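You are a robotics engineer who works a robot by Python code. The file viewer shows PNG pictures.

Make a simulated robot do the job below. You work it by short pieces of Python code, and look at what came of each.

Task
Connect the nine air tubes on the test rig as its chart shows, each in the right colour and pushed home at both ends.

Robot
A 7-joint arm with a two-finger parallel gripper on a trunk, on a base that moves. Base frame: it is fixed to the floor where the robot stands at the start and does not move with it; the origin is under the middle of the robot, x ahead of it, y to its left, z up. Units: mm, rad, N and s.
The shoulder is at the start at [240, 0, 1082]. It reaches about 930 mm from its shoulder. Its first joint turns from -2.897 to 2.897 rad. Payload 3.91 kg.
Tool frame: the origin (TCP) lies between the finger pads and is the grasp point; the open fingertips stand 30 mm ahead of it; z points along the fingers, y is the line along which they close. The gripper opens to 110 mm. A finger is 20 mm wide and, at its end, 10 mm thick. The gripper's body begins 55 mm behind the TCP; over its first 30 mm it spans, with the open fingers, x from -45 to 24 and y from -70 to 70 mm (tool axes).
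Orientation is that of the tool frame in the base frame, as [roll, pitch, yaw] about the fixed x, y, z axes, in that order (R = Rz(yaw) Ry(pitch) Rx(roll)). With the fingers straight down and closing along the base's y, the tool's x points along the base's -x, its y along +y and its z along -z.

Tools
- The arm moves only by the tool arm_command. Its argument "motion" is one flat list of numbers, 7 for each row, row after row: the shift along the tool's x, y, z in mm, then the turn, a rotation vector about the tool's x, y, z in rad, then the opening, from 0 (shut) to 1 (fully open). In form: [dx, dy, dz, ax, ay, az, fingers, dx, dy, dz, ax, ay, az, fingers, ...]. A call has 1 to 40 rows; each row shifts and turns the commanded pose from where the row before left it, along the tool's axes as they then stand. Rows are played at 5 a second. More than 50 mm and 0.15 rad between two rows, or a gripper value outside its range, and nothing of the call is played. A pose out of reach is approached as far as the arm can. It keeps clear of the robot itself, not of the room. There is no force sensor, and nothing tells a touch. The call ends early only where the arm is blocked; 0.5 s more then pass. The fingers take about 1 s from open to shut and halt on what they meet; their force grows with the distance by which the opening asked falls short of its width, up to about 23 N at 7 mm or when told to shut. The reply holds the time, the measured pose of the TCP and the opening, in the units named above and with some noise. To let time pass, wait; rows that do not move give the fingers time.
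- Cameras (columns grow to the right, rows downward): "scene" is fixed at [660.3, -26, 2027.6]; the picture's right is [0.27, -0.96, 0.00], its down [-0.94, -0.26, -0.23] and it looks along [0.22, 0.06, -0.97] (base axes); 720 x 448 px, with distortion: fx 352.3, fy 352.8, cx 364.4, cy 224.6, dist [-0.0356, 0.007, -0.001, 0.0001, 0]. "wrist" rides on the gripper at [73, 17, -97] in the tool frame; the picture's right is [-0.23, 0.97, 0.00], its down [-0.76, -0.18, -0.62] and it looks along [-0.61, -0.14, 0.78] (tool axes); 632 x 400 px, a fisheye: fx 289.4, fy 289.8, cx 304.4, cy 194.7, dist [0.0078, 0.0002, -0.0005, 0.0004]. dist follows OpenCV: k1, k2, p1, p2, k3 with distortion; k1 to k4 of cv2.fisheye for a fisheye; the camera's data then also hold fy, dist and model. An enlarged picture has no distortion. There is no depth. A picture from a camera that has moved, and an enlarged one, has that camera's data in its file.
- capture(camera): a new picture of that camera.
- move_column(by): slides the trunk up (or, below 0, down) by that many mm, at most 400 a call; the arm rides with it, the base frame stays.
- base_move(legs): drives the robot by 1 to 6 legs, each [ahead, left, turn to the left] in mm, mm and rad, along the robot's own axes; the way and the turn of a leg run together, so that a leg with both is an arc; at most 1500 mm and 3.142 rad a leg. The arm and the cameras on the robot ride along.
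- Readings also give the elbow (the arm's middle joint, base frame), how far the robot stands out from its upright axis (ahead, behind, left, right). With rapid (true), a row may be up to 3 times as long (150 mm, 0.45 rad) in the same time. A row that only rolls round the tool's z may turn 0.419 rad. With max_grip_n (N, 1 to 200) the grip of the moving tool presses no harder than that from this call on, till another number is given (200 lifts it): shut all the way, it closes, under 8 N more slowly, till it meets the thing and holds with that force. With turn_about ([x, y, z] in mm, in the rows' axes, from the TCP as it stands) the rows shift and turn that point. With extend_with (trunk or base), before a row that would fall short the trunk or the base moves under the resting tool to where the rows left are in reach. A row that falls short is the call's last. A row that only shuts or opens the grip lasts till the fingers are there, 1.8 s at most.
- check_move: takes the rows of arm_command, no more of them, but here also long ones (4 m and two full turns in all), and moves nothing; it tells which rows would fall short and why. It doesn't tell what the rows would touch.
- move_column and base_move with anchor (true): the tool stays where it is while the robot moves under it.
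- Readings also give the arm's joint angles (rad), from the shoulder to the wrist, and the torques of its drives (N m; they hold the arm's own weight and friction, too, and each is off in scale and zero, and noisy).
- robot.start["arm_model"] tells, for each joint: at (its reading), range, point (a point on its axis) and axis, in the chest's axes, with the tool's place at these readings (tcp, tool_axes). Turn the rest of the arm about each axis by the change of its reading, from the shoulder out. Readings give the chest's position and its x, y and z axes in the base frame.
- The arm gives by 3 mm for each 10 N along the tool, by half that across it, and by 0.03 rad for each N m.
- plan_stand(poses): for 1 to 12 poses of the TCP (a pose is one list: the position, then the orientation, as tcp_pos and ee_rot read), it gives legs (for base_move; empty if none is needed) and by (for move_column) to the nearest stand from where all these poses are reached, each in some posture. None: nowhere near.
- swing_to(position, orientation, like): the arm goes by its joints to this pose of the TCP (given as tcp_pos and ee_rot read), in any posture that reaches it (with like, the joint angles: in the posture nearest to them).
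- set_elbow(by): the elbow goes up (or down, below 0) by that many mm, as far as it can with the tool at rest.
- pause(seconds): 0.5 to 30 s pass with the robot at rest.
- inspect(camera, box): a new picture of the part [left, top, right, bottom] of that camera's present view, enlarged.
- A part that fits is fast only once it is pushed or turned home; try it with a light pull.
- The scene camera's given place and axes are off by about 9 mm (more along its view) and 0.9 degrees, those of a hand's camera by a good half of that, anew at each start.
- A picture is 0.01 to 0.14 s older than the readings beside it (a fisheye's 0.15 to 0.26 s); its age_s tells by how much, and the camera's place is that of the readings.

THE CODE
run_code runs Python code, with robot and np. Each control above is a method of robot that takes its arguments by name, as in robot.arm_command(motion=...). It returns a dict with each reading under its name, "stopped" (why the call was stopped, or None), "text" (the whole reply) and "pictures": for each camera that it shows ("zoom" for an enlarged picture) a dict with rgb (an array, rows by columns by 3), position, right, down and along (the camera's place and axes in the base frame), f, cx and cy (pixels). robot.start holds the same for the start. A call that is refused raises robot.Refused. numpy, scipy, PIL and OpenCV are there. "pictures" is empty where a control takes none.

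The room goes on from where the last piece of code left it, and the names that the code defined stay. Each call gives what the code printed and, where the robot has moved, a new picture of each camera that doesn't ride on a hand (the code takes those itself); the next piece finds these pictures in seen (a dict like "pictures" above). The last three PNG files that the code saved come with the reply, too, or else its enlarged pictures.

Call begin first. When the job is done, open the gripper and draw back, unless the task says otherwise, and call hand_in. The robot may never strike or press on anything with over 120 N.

Request:
begin()

```text
The code runs in /workdir/runs/start0.
t: 0.0
tcp_pos: [569.1, -256.5, 1020.4]
ee_rot: [3.141, -0.001, 3.142]
opening: 109.8
joint angles: [1.676, 1.662, -1.236, 2.026, -1.335, 1.827, -2.744]
joint torques: [-1.8, 13.54, 7.58, -0.69, -0.02, 0.13, -0.13]
elbow: [235.6, -359.3, 1125.2]
trunk travel left (down, up): [-597.0, 86.0]
robot x, y, heading: [-4.7, 0.5, 0.001]
stands out: [616.0, 340.0, 340.0, 425.0]
chest position: [139.6, -0.5, 1081.8]
chest axes: [[1.0, 0.0, 0.0], [0.0, 1.0, 0.0], [0.0, 0.0, 1.0]]
at 0 s; pictures: scene
```

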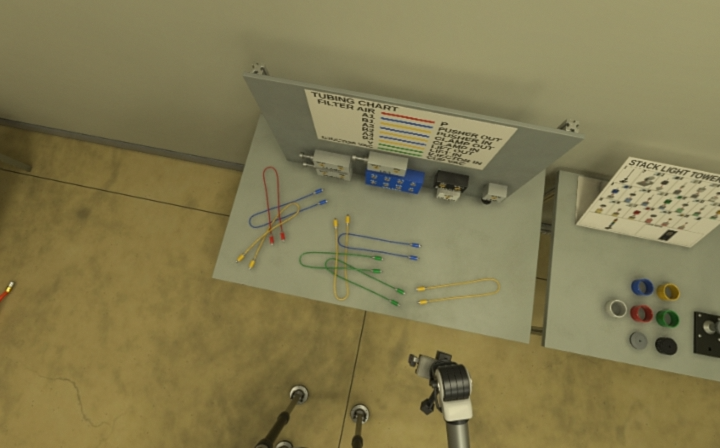

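```python
import json
from PIL import Image
print(robot.start.keys())
print(robot.start['arm_model'])
for k,v in robot.start['pictures'].items():
    print(k,{a:b for a,b in v.items() if a!='rgb'})
r=robot.inspect(camera='scene',box=[290,80,530,220])
Image.fromarray(r['pictures']['zoom']['rgb']).save('a.png')
print(r['text'])
r=robot.inspect(camera='scene',box=[210,150,520,330])
Image.fromarray(r['pictures']['zoom']['rgb']).save('b.png')
r=robot.capture(camera='wrist')
print(r['text'])
print({a:b for a,b in r['pictures']['wrist'].items() if a!='rgb'})
Image.fromarray(r['pictures']['wrist']['rgb']).save('c.png')
```

```text
dict_keys(['stopped', 'text', 't', 'tcp_pos', 'ee_rot', 'opening', 'joint angles', 'joint torques', 'elbow', 'trunk travel left (down, up)', 'robot x, y, heading', 'stands out', 'chest position', 'chest axes', 'pictures', 'arm_model'])
{'at': [1.67534, 1.66208, -1.23622, 2.02703, -1.335, 1.82701, -2.74418], 'range': [[-2.86234, 2.86234], [-1.15192, 2.16421], [-2.56563, 2.56563], [0.03491, 2.56563], [-2.86234, 2.86234], [-2.00713, 2.00713], [-3.00197, 3.00197]], 'point': [[100.0, 0.0, 100.0], [100.0, 0.0, 0.0], [88.8, -107.0, 9.8], [95.9, -359.0, 44.3], [210.0, -348.3, 81.5], [428.3, -256.6, 143.6], [428.3, -256.6, 73.6]], 'axis': [[0.0, 0.0, -1.0], [-0.9945, 0.1043, 0.0], [-0.1039, -0.9904, 0.0911], [-0.3176, 0.1199, 0.9406], [0.8919, 0.3745, 0.2534], [-0.3872, 0.922, 0.0001], [0.0, 0.0001, -1.0]], 'slides': [False, False, False, False, False, False, False], 'tcp': [428.3, -256.6, -61.4], 'tool_axes': [[-1.0, -0.0001, 0.0], [-0.0001, 1.0, 0.0001], [0.0, 0.0001, -1.0]]}
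scene {'position': array([ 660.3,  -26. , 2027.6]), 'right': array([ 0.2657, -0.964 ,  0.    ]), 'down': array([-0.9377, -0.2585, -0.2323]), 'along': array([ 0.224 ,  0.0617, -0.9726]), 'f': 352.3, 'cx': 364.4, 'cy': 224.6, 'fy': 352.8, 'dist': array([-0.0356,  0.007 , -0.001 ,  0.0001,  0.    ]), 'model': 'radial', 'age_s': 0.03}
wrist {'position': array([ 495.9, -239.5, 1118.4]), 'right': array([ 2.281e-01,  9.737e-01, -2.000e-04]), 'down': array([ 0.7618, -0.1783,  0.6227]), 'along': array([ 0.6063, -0.1421, -0.7825]), 'f': 289.4, 'cx': 304.4, 'cy': 194.7, 'fy': 289.8, 'dist': array([ 0.0078,  0.0002, -0.0005,  0.0004]), 'model': 'fisheye', 'age_s': 0.212}
2.97 times; it has an f, cx and cy of its own
taken
{'position': array([ 495.9, -239.5, 1118.4]), 'right': array([ 2.281e-01,  9.737e-01, -2.000e-04]), 'down': array([ 0.7618, -0.1783,  0.6227]), 'along': array([ 0.6063, -0.1421, -0.7825]), 'f': 289.4, 'cx': 304.4, 'cy': 194.7, 'fy': 289.8, 'dist': array([ 0.0078,  0.0002, -0.0005,  0.0004]), 'model': 'fisheye', 'age_s': 0.212}
at 0 s; pictures: a.png, b.png, c.png
```

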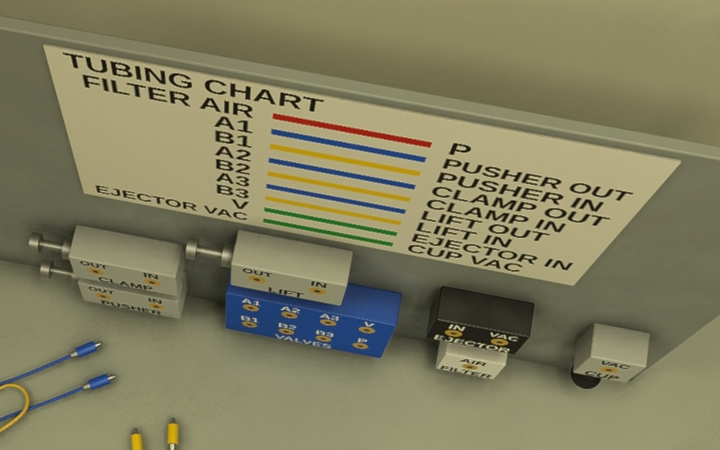

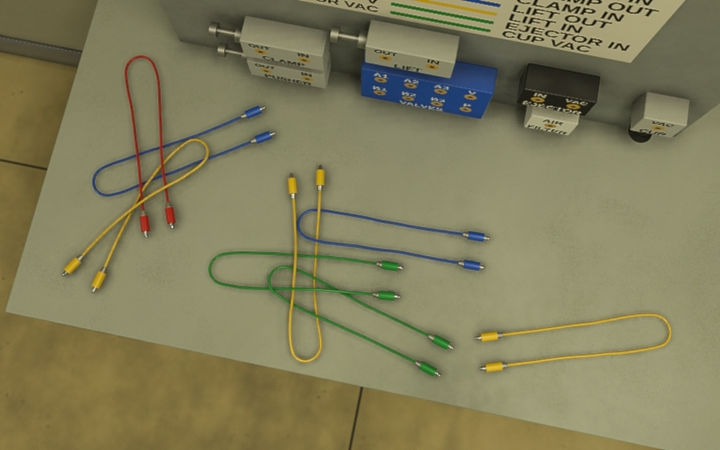

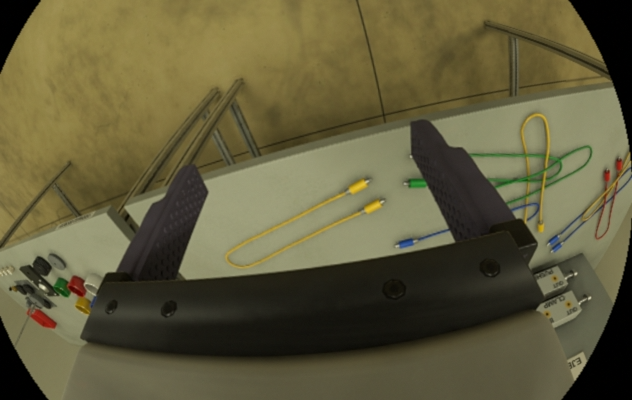

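```python
def zs(box,name,cam='scene'):
    r=robot.inspect(camera=cam,box=box)
    Image.fromarray(r['pictures']['zoom']['rgb']).save(name)
    return r['pictures']['zoom']
z1=zs([210,150,360,290],'a.png')
z2=zs([290,200,440,320],'b.png')
z3=zs([400,160,600,360],'c.png')
```

```text
at 0 s; pictures: a.png, b.png, c.png
```

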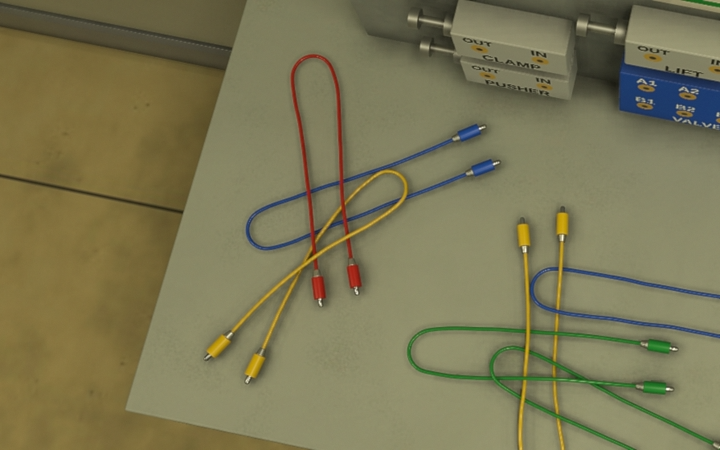

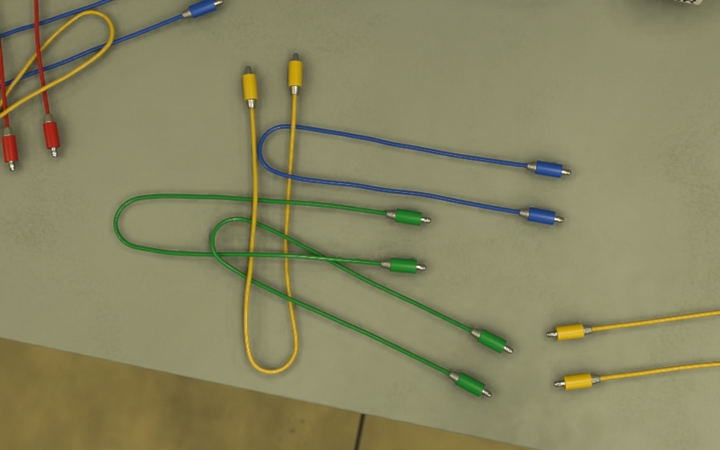

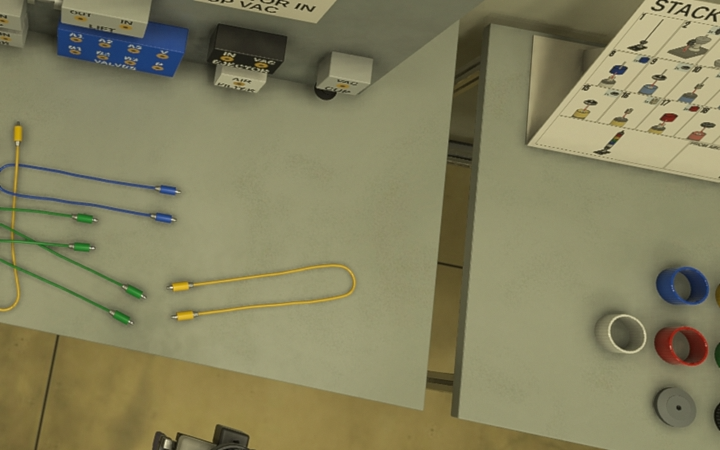

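```python
z1=zs([0,100,360,448],'a.png')
z2=zs([300,250,620,448],'b.png')
z3=zs([480,100,720,400],'c.png')
```

```text
at 0 s; pictures: a.png, b.png, c.png
```

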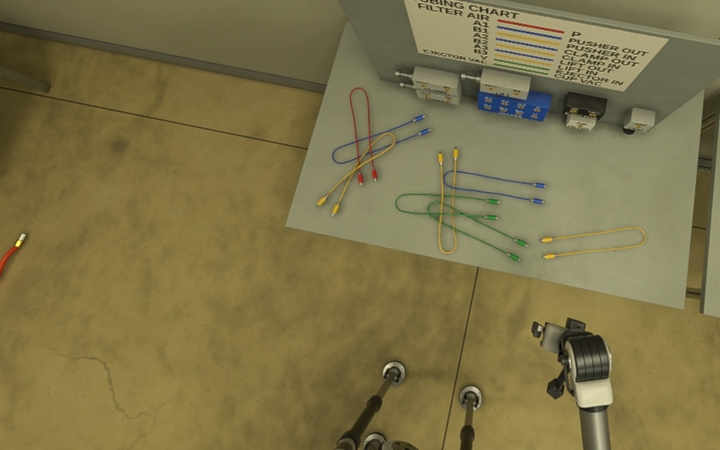

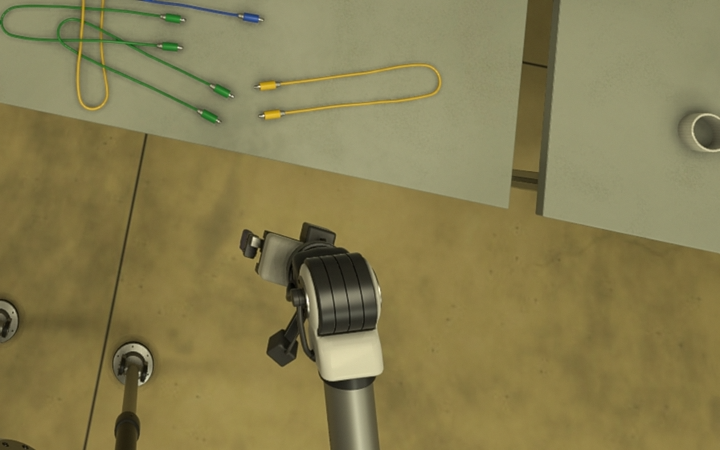

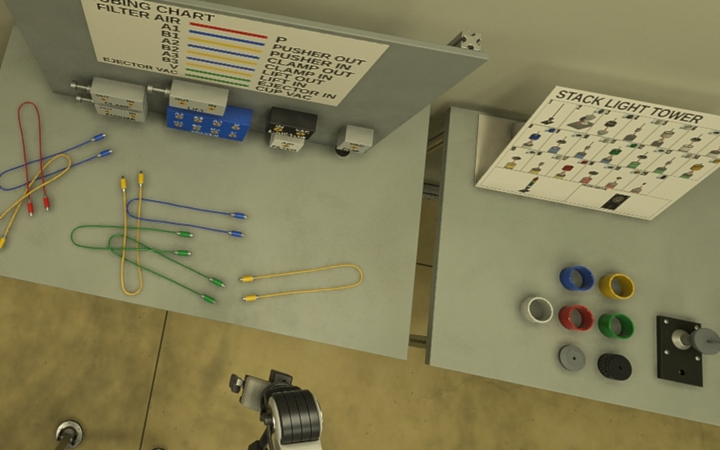

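```python
import cv2
from scipy.spatial.transform import Rotation as Rot
np.set_printoptions(precision=3,suppress=True,linewidth=160)
def ray(p,u,v):
    fx=p['f'];fy=p.get('fy',fx);K=np.array([[fx,0,p['cx']],[0,fy,p['cy']],[0,0,1.]])
    pt=np.array([[[u,v]]],float)
    m=p.get('model',None)
    if m=='fisheye':
        x,y=(u-p['cx'])/fx,(v-p['cy'])/fy
        td=np.hypot(x,y);k=p['dist'];th=td
        for _ in range(10):
            th=td/(1+k[0]*th**2+k[1]*th**4+k[2]*th**6+k[3]*th**8)
        s=np.sin(th)/td if td>1e-9 else 1
        d=np.array([x*s,y*s,np.cos(th)])
    elif m=='radial':
        n=cv2.undistortPoints(pt,K,np.array(p['dist']))[0,0];d=np.array([n[0],n[1],1])
    else:
        d=np.array([(u-p['cx'])/fx,(v-p['cy'])/fy,1])
    d=d[0]*p['right']+d[1]*p['down']+d[2]*p['along']
    return np.array(p['position'],float),d/np.linalg.norm(d)
def proj(p,X):
    X=np.atleast_2d(np.array(X,float))-p['position']
    c=np.stack([X@p['right'],X@p['down'],X@p['along']],1)
    fx=p['f'];fy=p.get('fy',fx);m=p.get('model',None)
    if m=='fisheye':
        r=np.hypot(c[:,0],c[:,1]);th=np.arctan2(r,c[:,2]);k=p['dist']
        td=th*(1+k[0]*th**2+k[1]*th**4+k[2]*th**6+k[3]*th**8)
        x=c[:,0]/np.maximum(r,1e-9)*td;y=c[:,1]/np.maximum(r,1e-9)*td
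    else:
        x=c[:,0]/c[:,2];y=c[:,1]/c[:,2]
        if m=='radial':
            k=p['dist'];r2=x*x+y*y;g=1+k[0]*r2+k[1]*r2**2+k[4]*r2**3
            x,y=x*g+2*k[2]*x*y+k[3]*(r2+2*x*x),y*g+k[2]*(r2+2*y*y)+2*k[3]*x*y
    return np.stack([fx*x+p['cx'],fy*y+p['cy']],1).squeeze()
def onplane(p,u,v,ax,val):
    o,d=ray(p,u,v);return o+d*(val-o[ax])/d[ax]
def tri(rays):
    A=np.zeros((3,3));b=np.zeros(3)
    for o,d in rays:
        M=np.eye(3)-np.outer(d,d);A+=M;b+=M@o
    X=np.linalg.solve(A,b)
    return X,[float(np.round(np.linalg.norm(np.cross(X-o,d)),2)) for o,d in rays]
S0=robot.start['pictures']['scene'];W0=robot.start['pictures']['wrist']
for a,b in [((421,289),(358,186)),((424,301),(373,207)),((416,258),(404,244)),((336,225),(540,227))]:
    print(tri([ray(S0,*a),ray(W0,*b)]))
```

```text
(array([ 782.475, -211.095,  747.574]), [7.69, 7.69])
(array([ 735.552, -208.428,  856.83 ]), [1.62, 1.62])
(array([ 874.194, -155.62 ,  809.686]), [2.17, 2.17])
(array([915.427, 144.245, 812.272]), [4.93, 4.93])
at 0 s; pictures: none, as the robot has not moved
```

```python
for a,b in [((424,301),(358,186)),((421,289),(373,207)),((416,258),(404,244)),((336,225),(540,227)),((398,303),(415,157)),((401,291),(414,184))]:
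    print(tri([ray(S0,*a),ray(W0,*b)]))
for uv in [(213,278),(529,342),(546,170),(262,115),(290,160),(510,200),(544,345)]:
    print(uv,onplane(S0,*uv,2,800))
```

```text
(array([ 739.398, -218.312,  804.78 ]), [3.51, 3.51])
(array([ 775.911, -199.88 ,  811.21 ]), [5.27, 5.27])
(array([ 874.194, -155.62 ,  809.686]), [2.17, 2.17])
(array([915.427, 144.245, 812.272]), [4.93, 4.93])
(array([ 710.993, -135.09 ,  800.236]), [4.19, 4.19])
(array([ 753.058, -136.355,  803.731]), [5.75, 5.75])
(213, 278) [618.558 509.43  800.   ]
(529, 342) [ 699.473 -588.071  800.   ]
(546, 170) [1326.942 -549.919  800.   ]
(262, 115) [1259.229  552.629  800.   ]
(290, 160) [1108.837  387.449  800.   ]
(510, 200) [1173.827 -437.996  800.   ]
(544, 345) [ 702.938 -639.012  800.   ]
at 0 s; pictures: none, as the robot has not moved
```

```python
ST={'r':robot.start,'g':1.0}
def upd(r):
    if 'tcp_pos' in r: ST['r']=r
    if r.get('stopped'): print('STOPPED:',r['stopped'])
    return r
def pose(r=None):
    r=r or ST['r']
    return np.array(r['tcp_pos'],float),Rot.from_euler('xyz',r['ee_rot']).as_matrix()
def rows_to(p0,R0,p1,R1,g,step=40,astep=0.12):
    rv=Rot.from_matrix(R0.T@R1).as_rotvec()
    n=int(max(1,np.ceil(np.linalg.norm(p1-p0)/step),np.ceil(np.linalg.norm(rv)/astep)))
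    rows=[];R=R0.copy()
    for i in range(n):
        d=R.T@((p1-p0)/n)
        rows.append(list(d)+list(rv/n)+[g])
        R=R@Rot.from_rotvec(rv/n).as_matrix()
    return rows
def play(rows,**kw):
    r=None
    for i in range(0,len(rows),40):
        r=upd(robot.arm_command(motion=[float(x) for row in rows[i:i+40] for x in row],**kw))
        if r.get('stopped'): break
    return r
def goto(p=None,R=None,g=None,step=40,astep=0.12,check=False,**kw):
    p0,R0=pose()
    p=p0 if p is None else np.array(p,float);R=R0 if R is None else R
    if g is None: g=ST['g']
    rows=rows_to(p0,R0,p,R,g,step,astep)
    if check:
        return robot.check_move(motion=[float(x) for row in rows[:40] for x in row])['text']
    ST['g']=g
    return play(rows,**kw)
def Rtool(yaw,a,flip=False):
    # fingers pointing down, tilted by a (deg) toward heading yaw (deg); camera behind unless flip
    y=np.radians(yaw);a=np.radians(a)
    h=np.array([np.cos(y),np.sin(y),0]);up=np.array([0,0,1.])
    z=h*np.sin(a)-up*np.cos(a);x=-h*np.cos(a)-up*np.sin(a)
    if flip:x=-x
    return np.stack([x,np.cross(z,x),z],1)
def st():
    r=ST['r'];print('t',r['t'],'tcp',r['tcp_pos'],'rot',r['ee_rot'],'open',r['opening'],'q',r['joint angles'],'elbow',r['elbow'],'base',r['robot x, y, heading'],'trunk',r['trunk travel left (down, up)'])
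def cap(name=None,rot=True,scale=1):
    r=robot.capture(camera='wrist');p=r['pictures']['wrist']
    if name:
        im=Image.fromarray(p['rgb'])
        if scale!=1: im=im.resize((int(im.width*scale),int(im.height*scale)),Image.LANCZOS)
        im.save(name)
    return p
print(goto([680,-150,1100],Rtool(0,60),check=True))
for uv in [(298,395),(360,412)]:
    print(onplane(S0,*uv,2,0),onplane(S0,*uv,2,300))
```

```text
every row is in reach
[129.207 196.323   0.   ] [207.786 163.429 300.   ]
[ 137.147 -146.063    0.   ] [ 214.552 -128.298  300.   ]
at 0 s; pictures: scene
```

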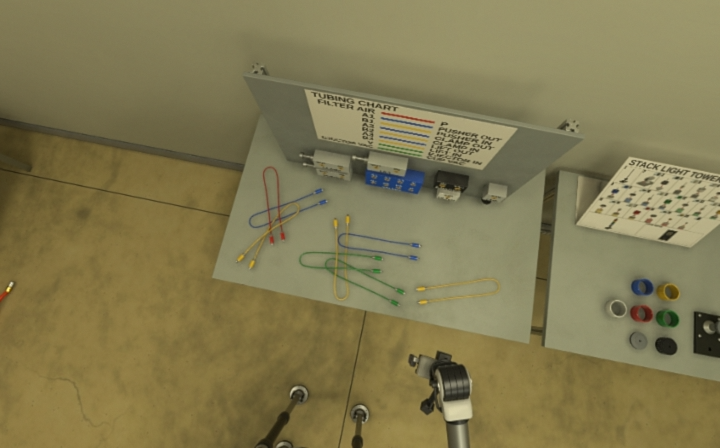

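```python
goto([760,-100,1100],Rtool(0,45));st()
p=cap('a.png',scale=1.6)
```

```text
t 2.0 tcp [757.3, -101.6, 1099.4] rot [3.14, 0.786, 3.141] open 109.8 q [1.333, 1.724, -1.196, 2.101, -1.82, 1.271, -2.286] elbow [352.3, -334.4, 1150.6] base [-4.7, 0.5, 0.001] trunk [-597.0, 86.0]
at 2 s; pictures: scene, a.png
```

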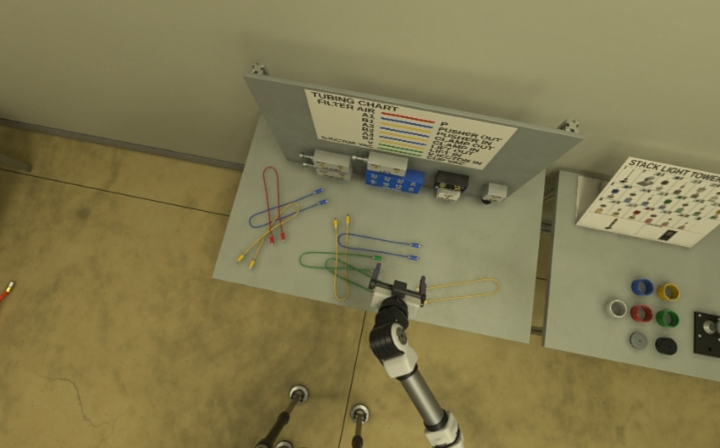

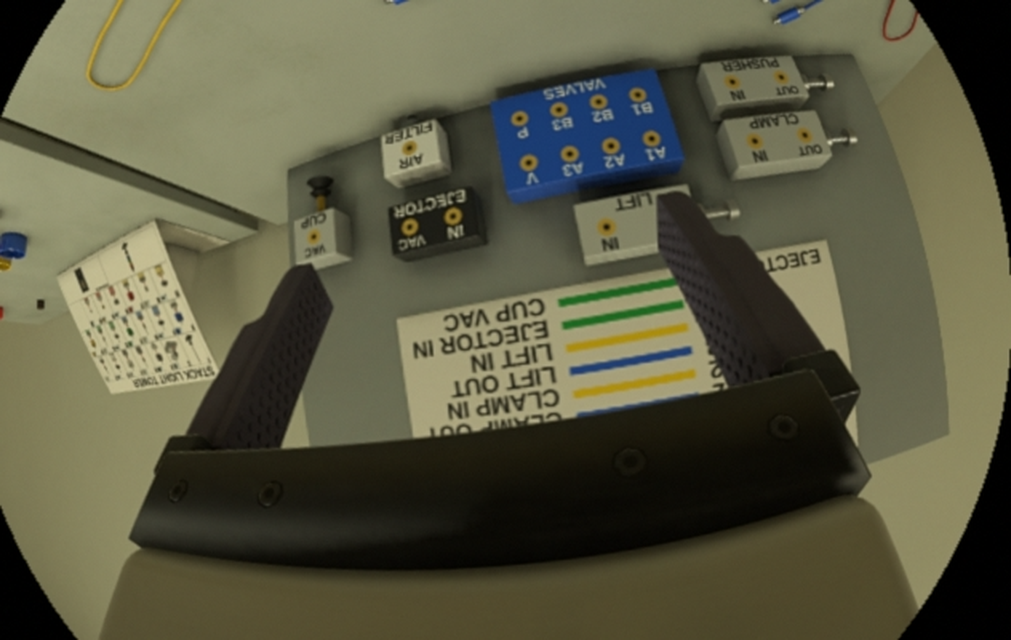

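```python
def capr(name,scale=1.5):
    p=cap();im=Image.fromarray(p['rgb'][::-1,::-1].copy());im=im.resize((int(im.width*scale),int(im.height*scale)),Image.LANCZOS);im.save(name);return p
print(goto([650,100,1200],Rtool(80,35),check=True))
goto([650,100,1200],Rtool(80,35));st()
p1=capr('a.png')
print(goto([650,-300,1200],Rtool(-70,35),check=True))
goto([650,-300,1200],Rtool(-70,35));st()
p2=capr('b.png')
```

```text
would fall short: row 9, 10, 11, 12 (row 9: joint 6, 7 at its end (1 is at the shoulder); short by 9.0 mm and 0.07 rad; another posture of the arm reaches the last pose; with extend_with the robot looks for a place from which the rows are in reach)
t 4.6 tcp [683.2, 41.5, 1168.9] rot [-3.107, 0.664, -2.148] open 109.8 q [0.693, 1.297, -0.525, 2.0, -1.585, 1.983, -3.011] elbow [524.6, -212.9, 1013.3] base [-4.7, 0.5, 0.001] trunk [-597.0, 86.0]
every row is in reach
t 8.8 tcp [651.5, -299.6, 1201.7] rot [-3.136, 0.613, 1.928] open 109.8 q [1.478, 1.974, -1.107, 1.785, -1.7, 1.918, -1.656] elbow [301.8, -319.3, 1236.5] base [-4.7, 0.5, 0.001] trunk [-597.0, 86.0]
at 9 s; pictures: scene, a.png, b.png
```

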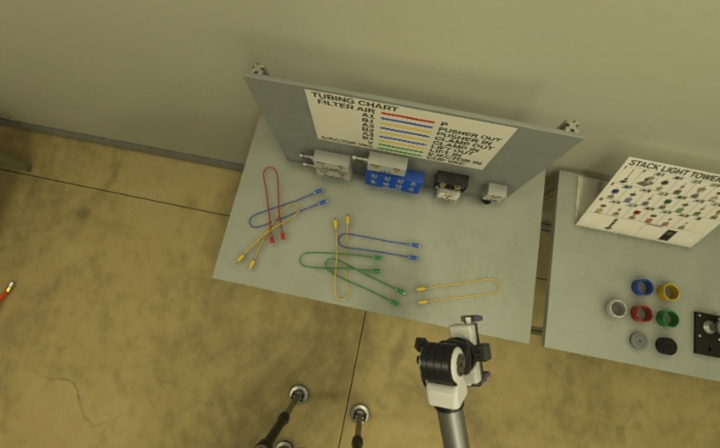

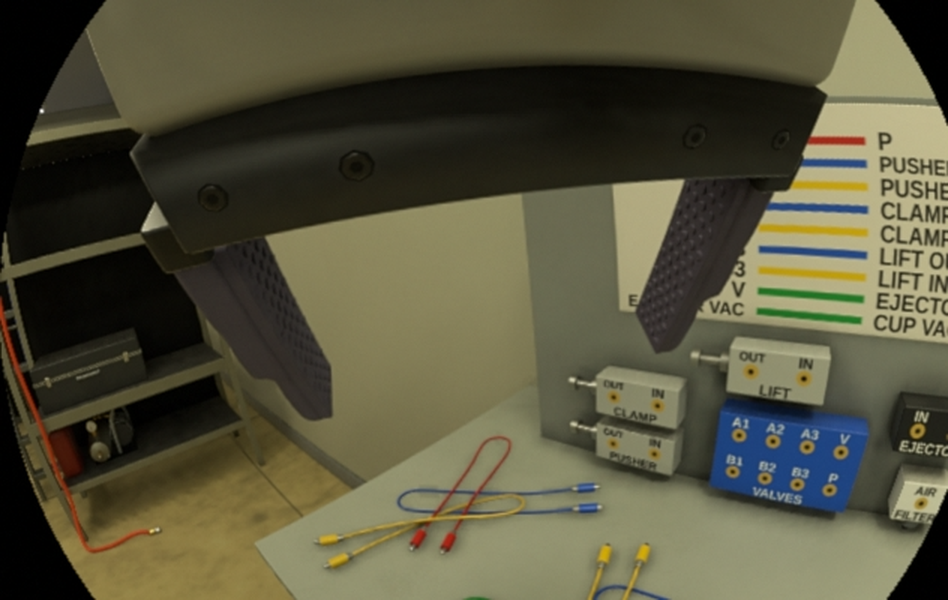

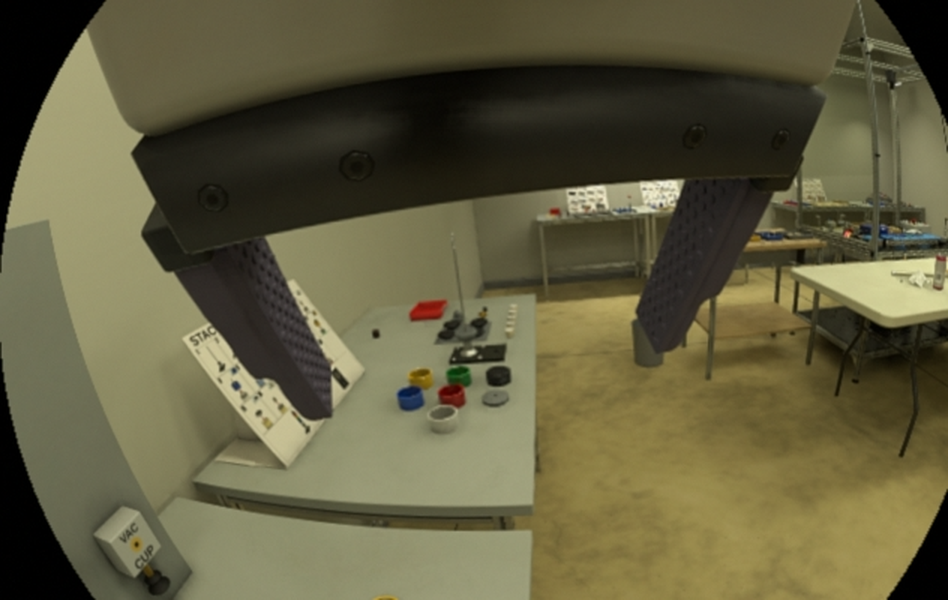

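```python
t=goto([560,-250,1050],Rtool(-70,-20),check=True);print(t)
if t.startswith('every'):
    goto([560,-250,1050],Rtool(-70,-20));st()
    p1=capr('a.png')
t=goto([480,-250,1000],Rtool(10,-30),check=True);print(t)
if t.startswith('every'):
    goto([480,-250,1000],Rtool(10,-30));st()
    p2=capr('b.png')
```

```text
every row is in reach
t 11.1 tcp [558.1, -250.1, 1050.3] rot [-3.139, -0.345, 1.913] open 109.8 q [1.703, 1.815, -1.332, 1.84, -0.92, 1.772, -1.662] elbow [226.5, -348.3, 1175.6] base [-4.7, 0.5, 0.001] trunk [-597.0, 86.0]
every row is in reach
t 13.9 tcp [482.3, -251.2, 999.2] rot [3.135, -0.524, -2.963] open 109.8 q [1.676, 1.908, -1.499, 2.072, -1.117, 1.981, -2.906] elbow [240.8, -341.0, 1202.4] base [-4.7, 0.5, 0.001] trunk [-597.0, 86.0]
at 14 s; pictures: scene, a.png, b.png
```

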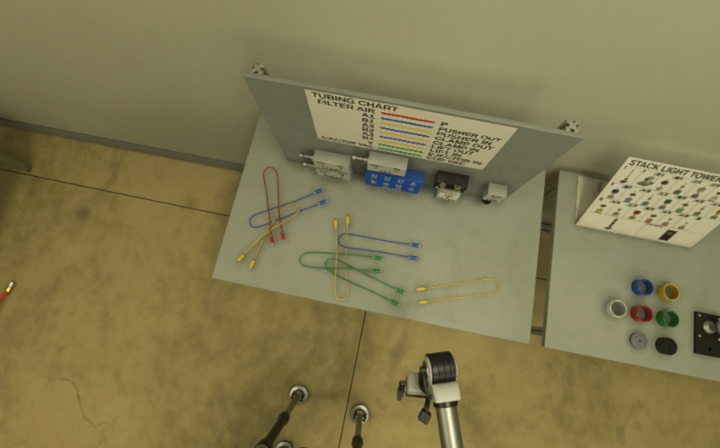

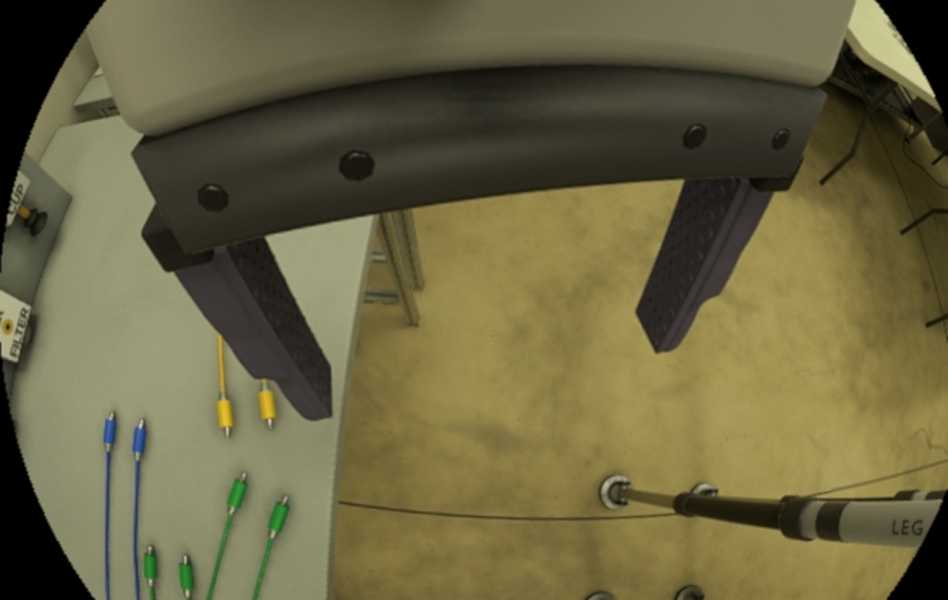

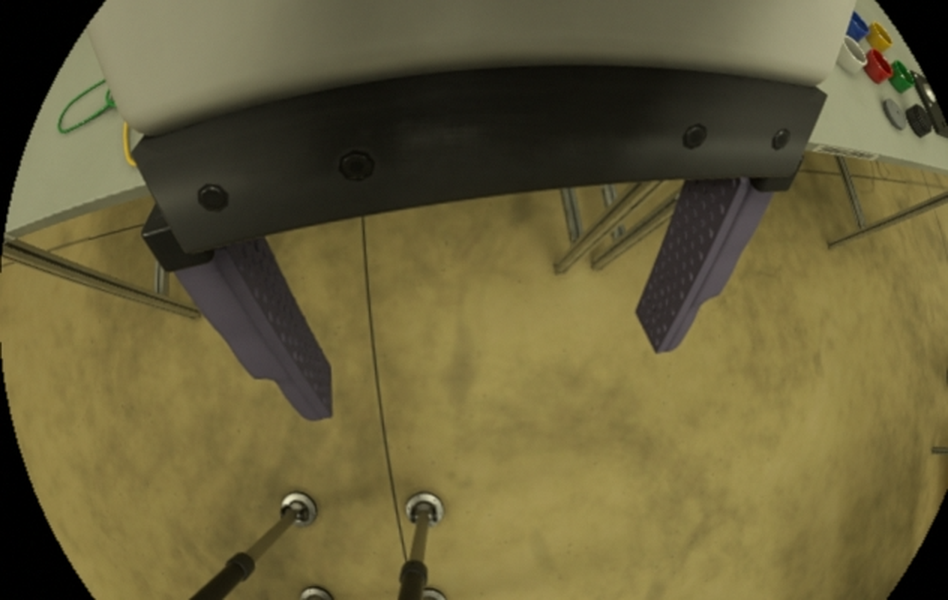

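```python
t=goto([520,-250,1000],Rtool(5,25),check=True);print(t)
goto([520,-250,1000],Rtool(5,25));st()
r=upd(robot.move_column(by=-400));st();print(r['stands out'])
p1=capr('a.png')
```

```text
would fall short: row 9 (row 9: the arm would meet the robot's body; short by 4.0 mm and 0.087 rad; another posture of the arm reaches the last pose; with extend_with the robot looks for a place from which the rows are in reach)
t 15.9 tcp [516.2, -251.0, 1000.4] rot [-3.141, 0.351, -3.041] open 109.8 q [2.04, 1.574, -1.225, 2.334, -1.403, 1.473, -2.923] elbow [106.9, -334.8, 1096.4] base [-4.7, 0.5, 0.001] trunk [-597.0, 86.0]
t 18.5 tcp [517.0, -251.7, 820.8] rot [-3.14, 0.348, -3.041] open 109.8 q [2.042, 1.588, -1.223, 2.33, -1.391, 1.468, -2.925] elbow [105.8, -334.5, 921.0] base [-4.7, 0.5, 0.001] trunk [-417.0, 266.0]
[542.0, 340.0, 340.0, 402.0]
at 19 s; pictures: scene, a.png
```

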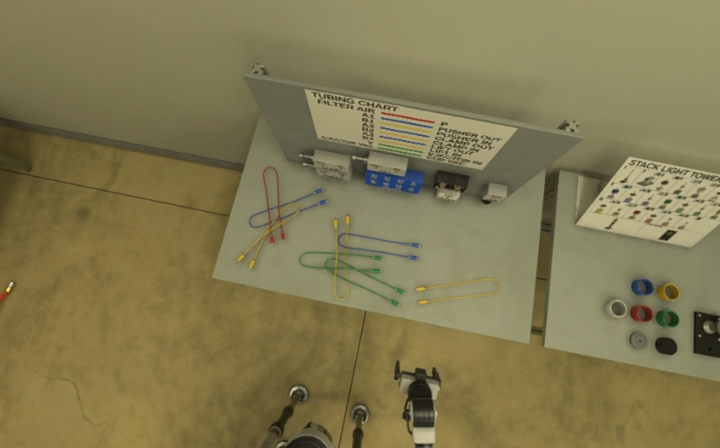

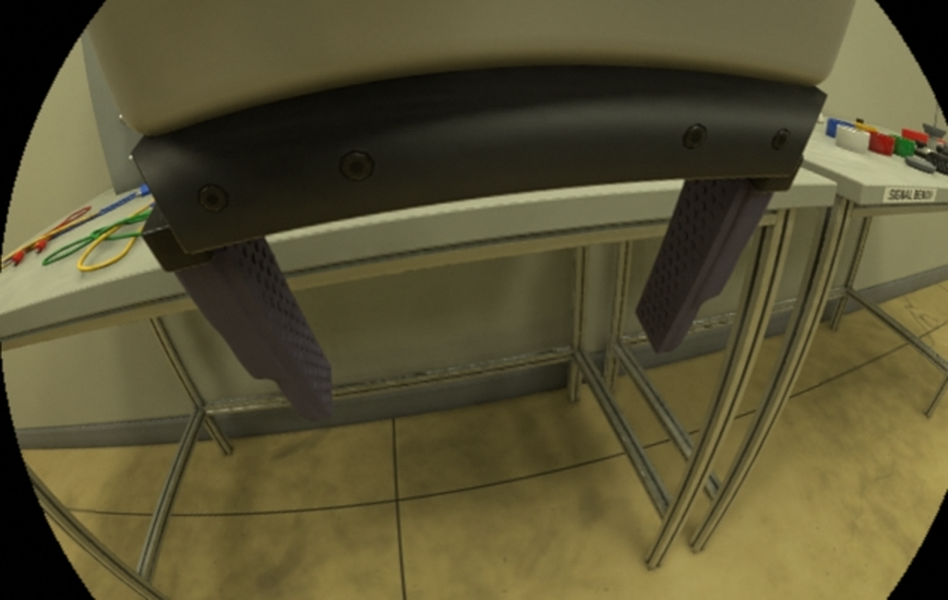

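```python
print(r['text'])
r=upd(robot.move_column(by=200));st();print(r['text'])
goto([620,-200,1100],Rtool(0,30));st()
def P(p,R): return [float(x) for x in p]+[float(x) for x in Rot.from_matrix(R).as_euler('xyz')]
print(robot.plan_stand(poses=[P([1200,-540,1050],Rtool(60,20))])['text'])
print(robot.plan_stand(poses=[P([1150,520,1050],Rtool(-60,20))])['text'])
```

```text
t: 18.5
tcp_pos: [517.0, -251.7, 820.8]
ee_rot: [-3.14, 0.348, -3.041]
opening: 109.8
joint angles: [2.042, 1.588, -1.223, 2.33, -1.391, 1.468, -2.925]
joint torques: [-1.38, 11.22, 6.57, -0.65, -0.21, -0.28, -0.16]
elbow: [105.8, -334.5, 921.0]
out of reach, approached as far as the arm can: row 1 (row 1: the arm would meet the robot's body; short by 220.0 mm and 0.0 rad)
trunk travel left (down, up): [-417.0, 266.0]
robot x, y, heading: [-4.7, 0.5, 0.001]
stands out: [542.0, 340.0, 340.0, 402.0]
chest position: [140.1, 0.2, 901.4]
chest axes: [[1.0, 0.0, -0.0001], [0.0, 1.0, 0.0], [0.0001, 0.0, 1.0]]
t 21.3 tcp [516.4, -251.3, 1019.9] rot [-3.14, 0.348, -3.041] open 109.8 q [2.042, 1.588, -1.22, 2.33, -1.388, 1.47, -2.925] elbow [106.0, -336.4, 1118.4] base [-4.7, 0.5, 0.001] trunk [-617.0, 66.0]
t: 21.3
tcp_pos: [516.4, -251.3, 1019.9]
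ee_rot: [-3.14, 0.348, -3.041]
opening: 109.8
joint angles: [2.042, 1.588, -1.22, 2.33, -1.388, 1.47, -2.925]
joint torques: [-2.08, 12.15, 7.2, -1.0, -0.04, -0.13, -0.11]
elbow: [106.0, -336.4, 1118.4]
trunk travel left (down, up): [-617.0, 66.0]
robot x, y, heading: [-4.7, 0.5, 0.001]
stands out: [542.0, 340.0, 340.0, 402.0]
chest position: [140.5, -0.2, 1098.8]
chest axes: [[1.0, 0.0, -0.0002], [0.0, 1.0, 0.0001], [0.0002, -0.0001, 1.0]]
t 22.6 tcp [621.3, -198.2, 1100.2] rot [-3.139, 0.522, -3.141] open 109.8 q [1.751, 1.735, -1.112, 2.213, -1.428, 1.379, -2.594] elbow [209.1, -355.4, 1175.2] base [-4.7, 0.5, 0.001] trunk [-617.0, 66.0]
legs: [[450.0, -300.0, 0.0]]
by: 0.0
legs: [[450.0, 150.0, 0.0], [0.0, 0.0, 0.262]]
by: 0.0
at 23 s; pictures: scene
```

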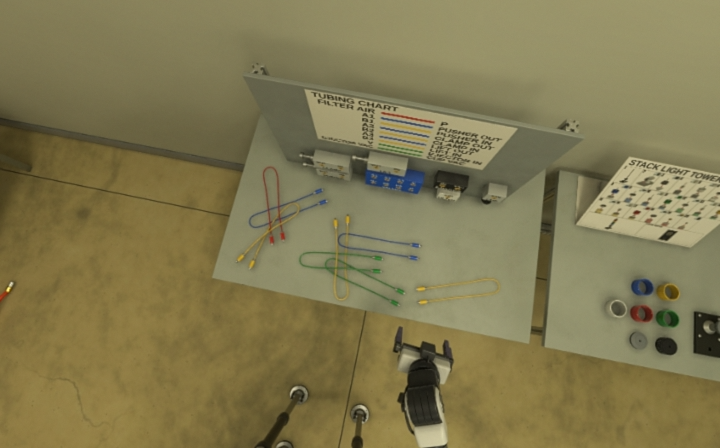

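```python
for uv in [(12,285),(0,300),(28,165),(0,150),(100,135),(240,165)]:
    print(uv,onplane(S0,*uv,2,0))
print(goto([800,-100,1100],Rtool(-70,25),check=True))
```

```text
(12, 285) [ 226.073 1996.118   -0.   ]
(0, 300) [ 128.306 2024.284    0.   ]
(28, 165) [ 931.962 2265.561    0.   ]
(0, 150) [ 976.31  2498.894   -0.   ]
(100, 135) [1244.395 1899.812    0.   ]
(240, 165) [1287.723  946.741    0.   ]
every row is in reach
at 23 s; pictures: scene
```

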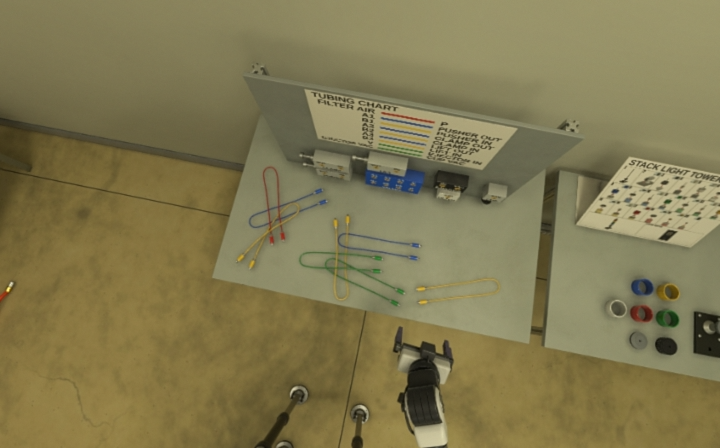

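```python
goto([780,-100,1100],Rtool(-75,25));st()
r=upd(robot.base_move(legs=[[0,950,0],[300,0,0]]));st();print(r['stands out'])
p1=capr('a.png')
```

```text
t 25.3 tcp [779.1, -102.7, 1100.7] rot [3.137, 0.44, 1.827] open 109.8 q [0.906, 2.005, -1.501, 1.613, -1.534, 1.806, -1.154] elbow [470.2, -231.9, 1256.1] base [-4.7, 0.5, 0.001] trunk [-617.0, 66.0]
t 35.1 tcp [1086.4, 842.5, 1100.4] rot [3.135, 0.439, 1.803] open 109.8 q [0.908, 2.007, -1.497, 1.616, -1.534, 1.805, -1.155] elbow [772.2, 717.7, 1256.6] base [307.5, 967.3, -0.028] trunk [-616.0, 67.0]
[850.0, 340.0, 340.0, 340.0]
at 35 s; pictures: scene, a.png
```

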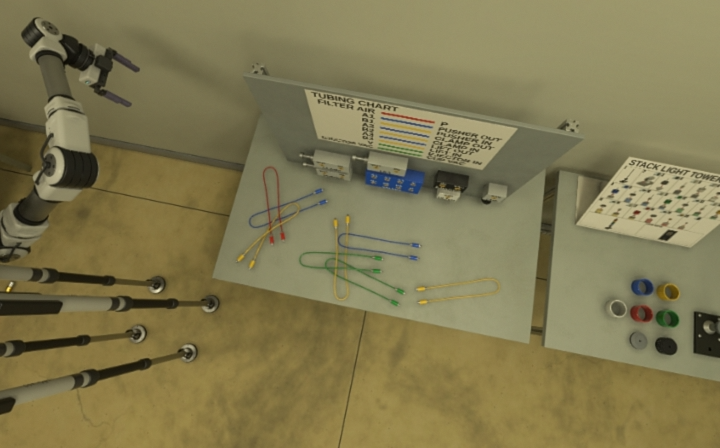

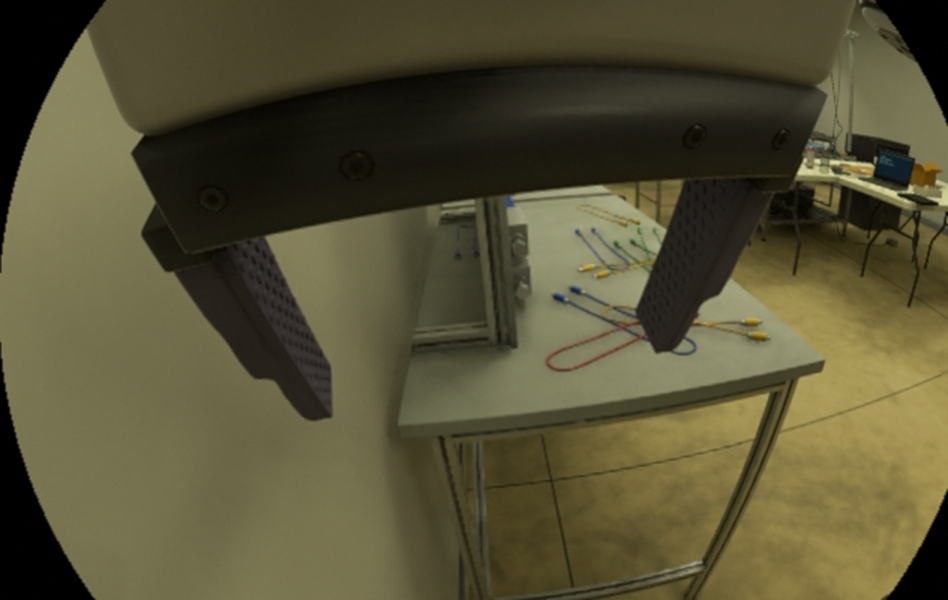

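```python
def zw(box,name=None,rot=True):
    r=robot.inspect(camera='wrist',box=[int(round(b)) for b in box]);p=r['pictures']['zoom']
    if name:
        Image.fromarray(p['rgb'][::-1,::-1].copy() if rot else p['rgb']).save(name)
    return p
def unrot(u,v,scale=1.5,W=632,H=400): return (W-1-((u+.5)/scale-.5),H-1-((v+.5)/scale-.5))
u,v=unrot(465,260)
zb=zw([u-70,v-70,u+70,v+50],'a.png');print(zb['rgb'].shape,{a:b for a,b in zb.items() if a!='rgb'})
for uv in [(457,255),(475,253),(460,225),(517,348),(412,348),(400,425),(822,362)]:
    print(uv,onplane(p1,*unrot(*uv),2,805))
```

```text
(632, 632, 3) {'position': array([1079.6,  950.1, 1160.3]), 'right': array([0.995, 0.027, 0.102]), 'down': array([-0.078, -0.455,  0.887]), 'along': array([ 0.07, -0.89, -0.45]), 'f': 1243.1, 'cx': 238.1, 'cy': 217.3, 'age_s': 0.231}
(457, 255) [1224.429  -46.726  805.   ]
(475, 253) [1180.044  -49.299  805.   ]
(460, 225) [1241.696 -314.629  805.   ]
(517, 348) [1089.852  392.732  805.   ]
(412, 348) [1257.58   371.613  805.   ]
(400, 425) [1240.135  554.669  805.   ]
(822, 362) [630.185 515.125 805.   ]
at 35 s; pictures: a.png
```

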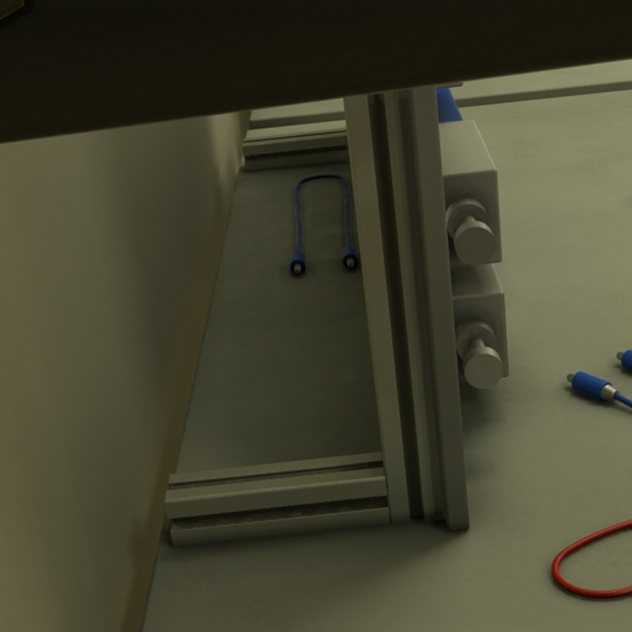

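```python
VB=[]
def view(name=None,scale=1.5):
    p=cap();p['tcp'],p['R']=pose();p['base']=ST['r']['robot x, y, heading']
    if name:
        im=Image.fromarray(p['rgb'][::-1,::-1].copy());im=im.resize((int(im.width*scale),int(im.height*scale)),Image.LANCZOS);im.save(name)
    return p
VB.append(view())
def sgoto(p,R=None,**kw):
    t=goto(p,R,check=True,**{k:v for k,v in kw.items() if k in('step','astep','g')})
    if not t.startswith('every'):
        print('NOT MOVED:',t);return None
    return goto(p,R,**kw)
sgoto([1140,720,1000],Rtool(-86,40));st()
VB.append(view('a.png'))
sgoto([1140,750,1300],Rtool(-86,45));st()
VB.append(view('b.png'))
sgoto([1100,850,1000],Rtool(-60,0));st()
VB.append(view('c.png'))
```

```text
t 36.6 tcp [1138.5, 719.4, 1000.3] rot [-3.138, 0.701, 1.645] open 109.8 q [0.85, 1.899, -1.813, 1.426, -1.843, 1.688, -1.147] elbow [797.0, 717.7, 1209.2] base [308.0, 967.2, -0.028] trunk [-616.0, 67.0]
NOT MOVED: would fall short: row 8 (row 8: joint 2, 6 at its end (1 is at the shoulder); short by 9.0 mm and 0.0 rad; another posture of the arm reaches the last pose; with extend_with the robot looks for a place from which the rows are in reach)
t 36.6 tcp [1138.5, 719.4, 1000.3] rot [-3.138, 0.701, 1.645] open 109.8 q [0.85, 1.899, -1.813, 1.426, -1.843, 1.688, -1.147] elbow [797.0, 717.7, 1209.2] base [308.0, 967.2, -0.028] trunk [-616.0, 67.0]
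t 38.4 tcp [1101.4, 850.3, 999.9] rot [3.134, -0.004, 2.095] open 109.8 q [0.944, 1.745, -1.487, 1.518, -1.396, 1.655, -1.536] elbow [779.5, 688.9, 1165.9] base [308.0, 967.2, -0.028] trunk [-616.0, 67.0]
at 38 s; pictures: scene, a.png, b.png, c.png
```

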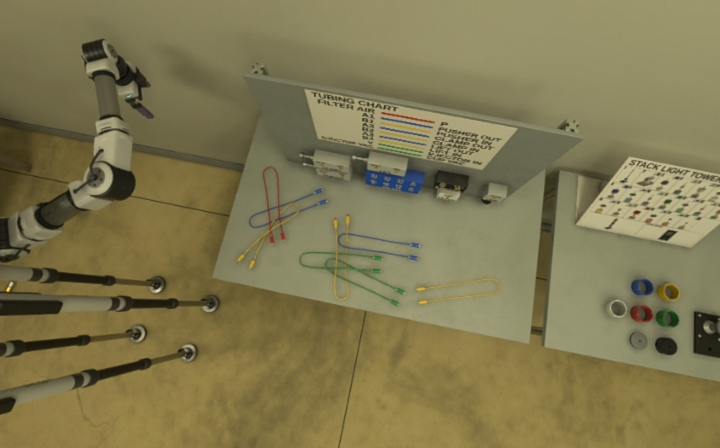

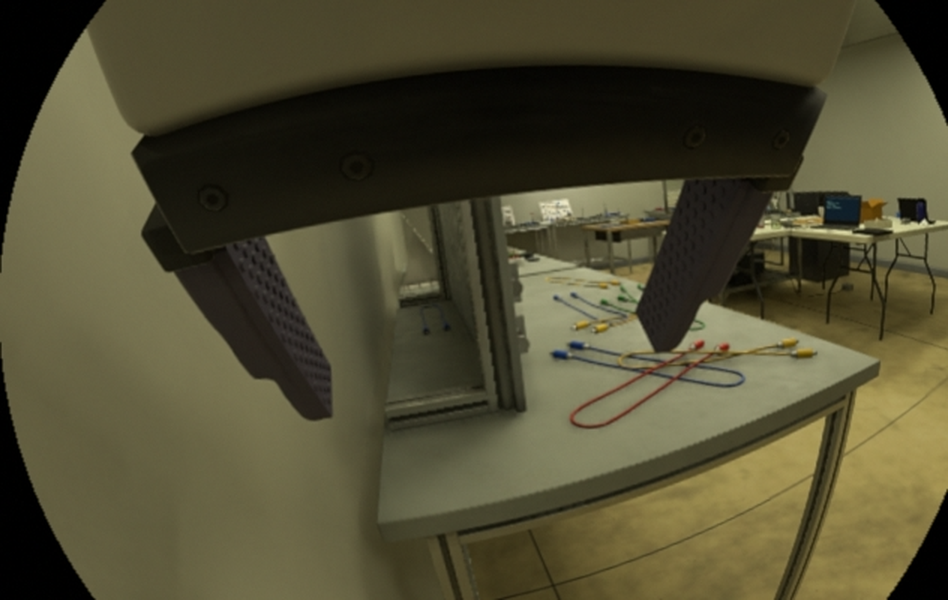

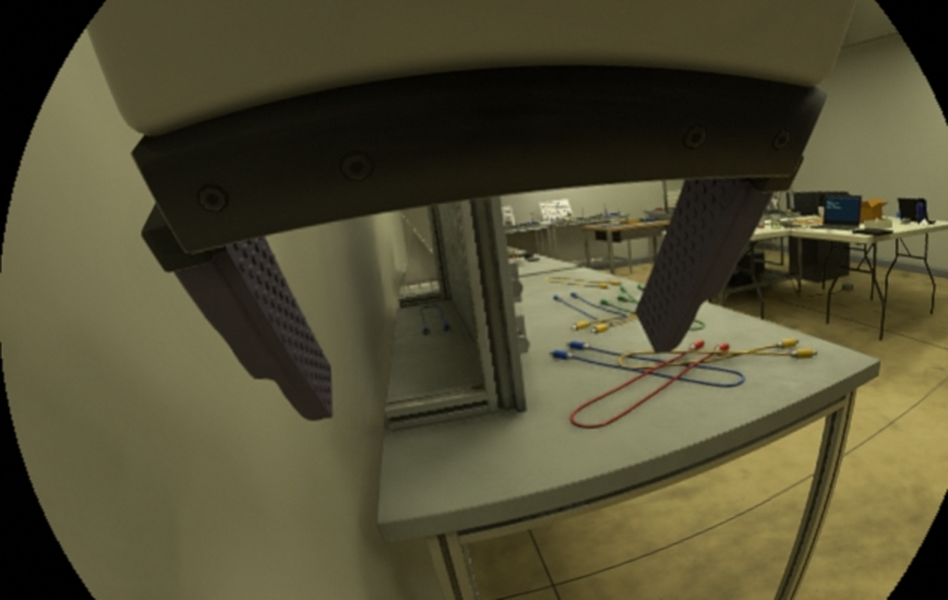

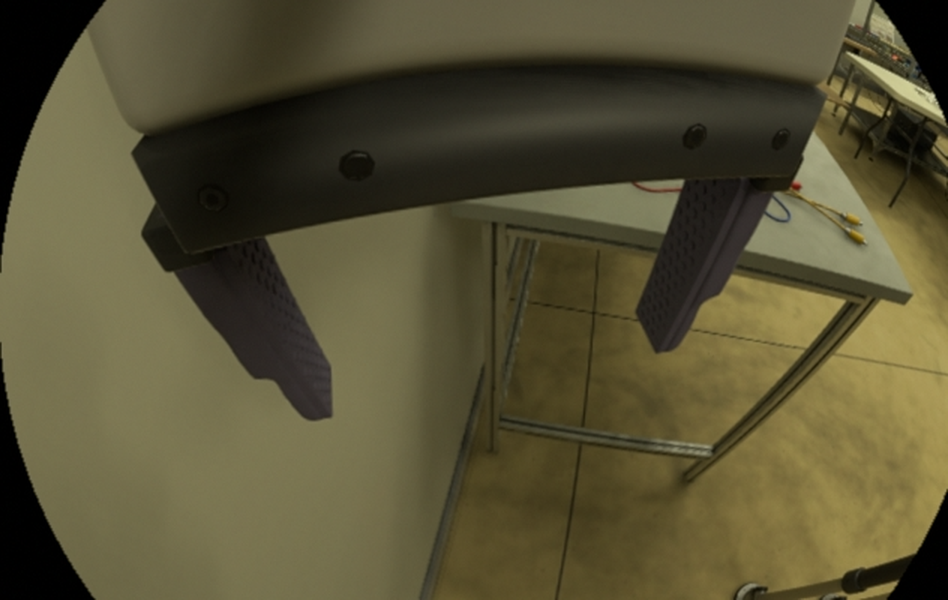

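```python
c=VB[3];a=VB[1]
for uv in [(434,598),(460,490),(477,420),(493,451),(686,480)]:
    print('floor',uv,onplane(c,*unrot(*uv),2,0))
for uv in [(421,598),(450,485),(481,370)]:
    print('skirt100',uv,onplane(c,*unrot(*uv),2,100))
print('rear corner',tri([ray(VB[0],*unrot(399,425)),ray(a,*unrot(378,524)),ray(c,*unrot(452,206))]))
print('front corner',tri([ray(VB[0],*unrot(824,361)),ray(a,*unrot(879,361)),ray(c,*unrot(912,293))]))
print('board foot',tri([ray(VB[0],*unrot(517,348)),ray(a,*unrot(525,410))]))
print('foot end',tri([ray(VB[0],*unrot(412,351)),ray(a,*unrot(387,432))]))
print('plug1',tri([ray(VB[0],*unrot(457,255)),ray(a,*unrot(426,331))]))
print('plug2',tri([ray(VB[0],*unrot(475,253)),ray(a,*unrot(447,328))]))
for uv in [(525,410),(514,410),(491,413),(387,432),(426,331),(447,328),(430,305),(378,524),(400,307),(447,300)]:
    print(uv,onplane(a,*unrot(*uv),2,803))
```

```text
floor (434, 598) [1214.271  962.946    0.   ]
floor (460, 490) [1242.54   678.591    0.   ]
floor (477, 420) [1261.354  476.87     0.   ]
floor (493, 451) [1193.501  550.777    0.   ]
floor (686, 480) [662.402 508.304   0.   ]
skirt100 (421, 598) [1228.572  968.952  100.   ]
skirt100 (450, 485) [1253.847  696.189  100.   ]
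skirt100 (481, 370) [1278.897  376.548  100.   ]
rear corner (array([1242.928,  549.8  ,  795.423]), [4.18, 5.85, 10.01])
front corner (array([602.692, 493.615, 790.504]), [2.22, 3.69, 3.61])
board foot (array([1090.971,  402.142,  812.801]), [2.0, 2.0])
foot end (array([1253.39 ,  385.732,  807.573]), [1.1, 1.1])
plug1 (array([1215.191,   18.953,  828.585]), [0.35, 0.35])
plug2 (array([1174.575,    5.729,  824.604]), [0.07, 0.07])
(525, 410) [1089.46   378.813  803.   ]
(514, 410) [1101.775  373.349  803.   ]
(491, 413) [1129.078  370.252  803.   ]
(387, 432) [1254.353  377.576  803.   ]
(426, 331) [1224.315  -86.349  803.   ]
(447, 328) [1177.573  -82.375  803.   ]
(430, 305) [1224.793 -387.634  803.   ]
(378, 524) [1243.18   550.314  803.   ]
(400, 307) [1317.706 -435.509  803.   ]
(447, 300) [1175.011 -422.992  803.   ]
at 38 s; pictures: none, as the robot has not moved
```

```python
def totool(p,X): return p['R'].T@(np.array(X)-p['tcp'])
def tray(p,u,v):
    o,d=ray(p,u,v);return p['R'].T@(o-p['tcp']),p['R'].T@d
for uv in [(133,152),(188,253),(825,92),(800,165),(146,135),(820,84),(141,235),(165,270),(790,190)]:
    o,d=tray(c,*unrot(*uv));print(uv,o+d*(24-o[0])/d[0],o+d*(-55-o[2])/d[2])
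sgoto([1000,850,1150],Rtool(-60,10));st()
r=upd(robot.base_move(legs=[[-300,0,0.028],[0,-850,0]]));st();print(r['stands out'])
```

```text
(133, 152) [ 24.     51.706 -81.762] [-46.231 101.361 -55.   ]
(188, 253) [ 24.     51.813 -63.963] [ 12.103  60.252 -55.   ]
(825, 92) [ 24.    -52.988 -81.295] [ -43.276 -152.745  -55.   ]
(800, 165) [ 24.    -54.943 -65.048] [ 10.249 -75.895 -55.   ]
(146, 135) [ 24.     48.802 -83.28 ] [-56.96  101.126 -55.   ]
(820, 84) [ 24.    -50.611 -82.631] [ -52.143 -159.73   -55.   ]
(141, 235) [ 24.     57.552 -69.366] [  1.566  76.157 -55.   ]
(165, 270) [ 24.     57.39  -61.985] [ 15.211  64.649 -55.   ]
(790, 190) [ 24.    -55.614 -58.725] [ 19.683 -62.252 -55.   ]
t 39.9 tcp [1002.3, 849.9, 1151.8] rot [-3.138, 0.179, 2.094] open 109.8 q [1.155, 1.995, -1.225, 1.785, -1.253, 1.822, -1.403] elbow [704.6, 672.9, 1257.8] base [308.0, 967.3, -0.028] trunk [-616.0, 67.0]
t 48.6 tcp [706.1, 11.6, 1151.0] rot [-3.137, 0.178, 2.132] open 109.8 q [1.152, 1.995, -1.227, 1.784, -1.251, 1.824, -1.403] elbow [415.3, -177.8, 1261.0] base [13.0, 97.6, 0.011] trunk [-616.0, 67.0]
[759.0, 340.0, 340.0, 356.0]
at 49 s; pictures: scene
```

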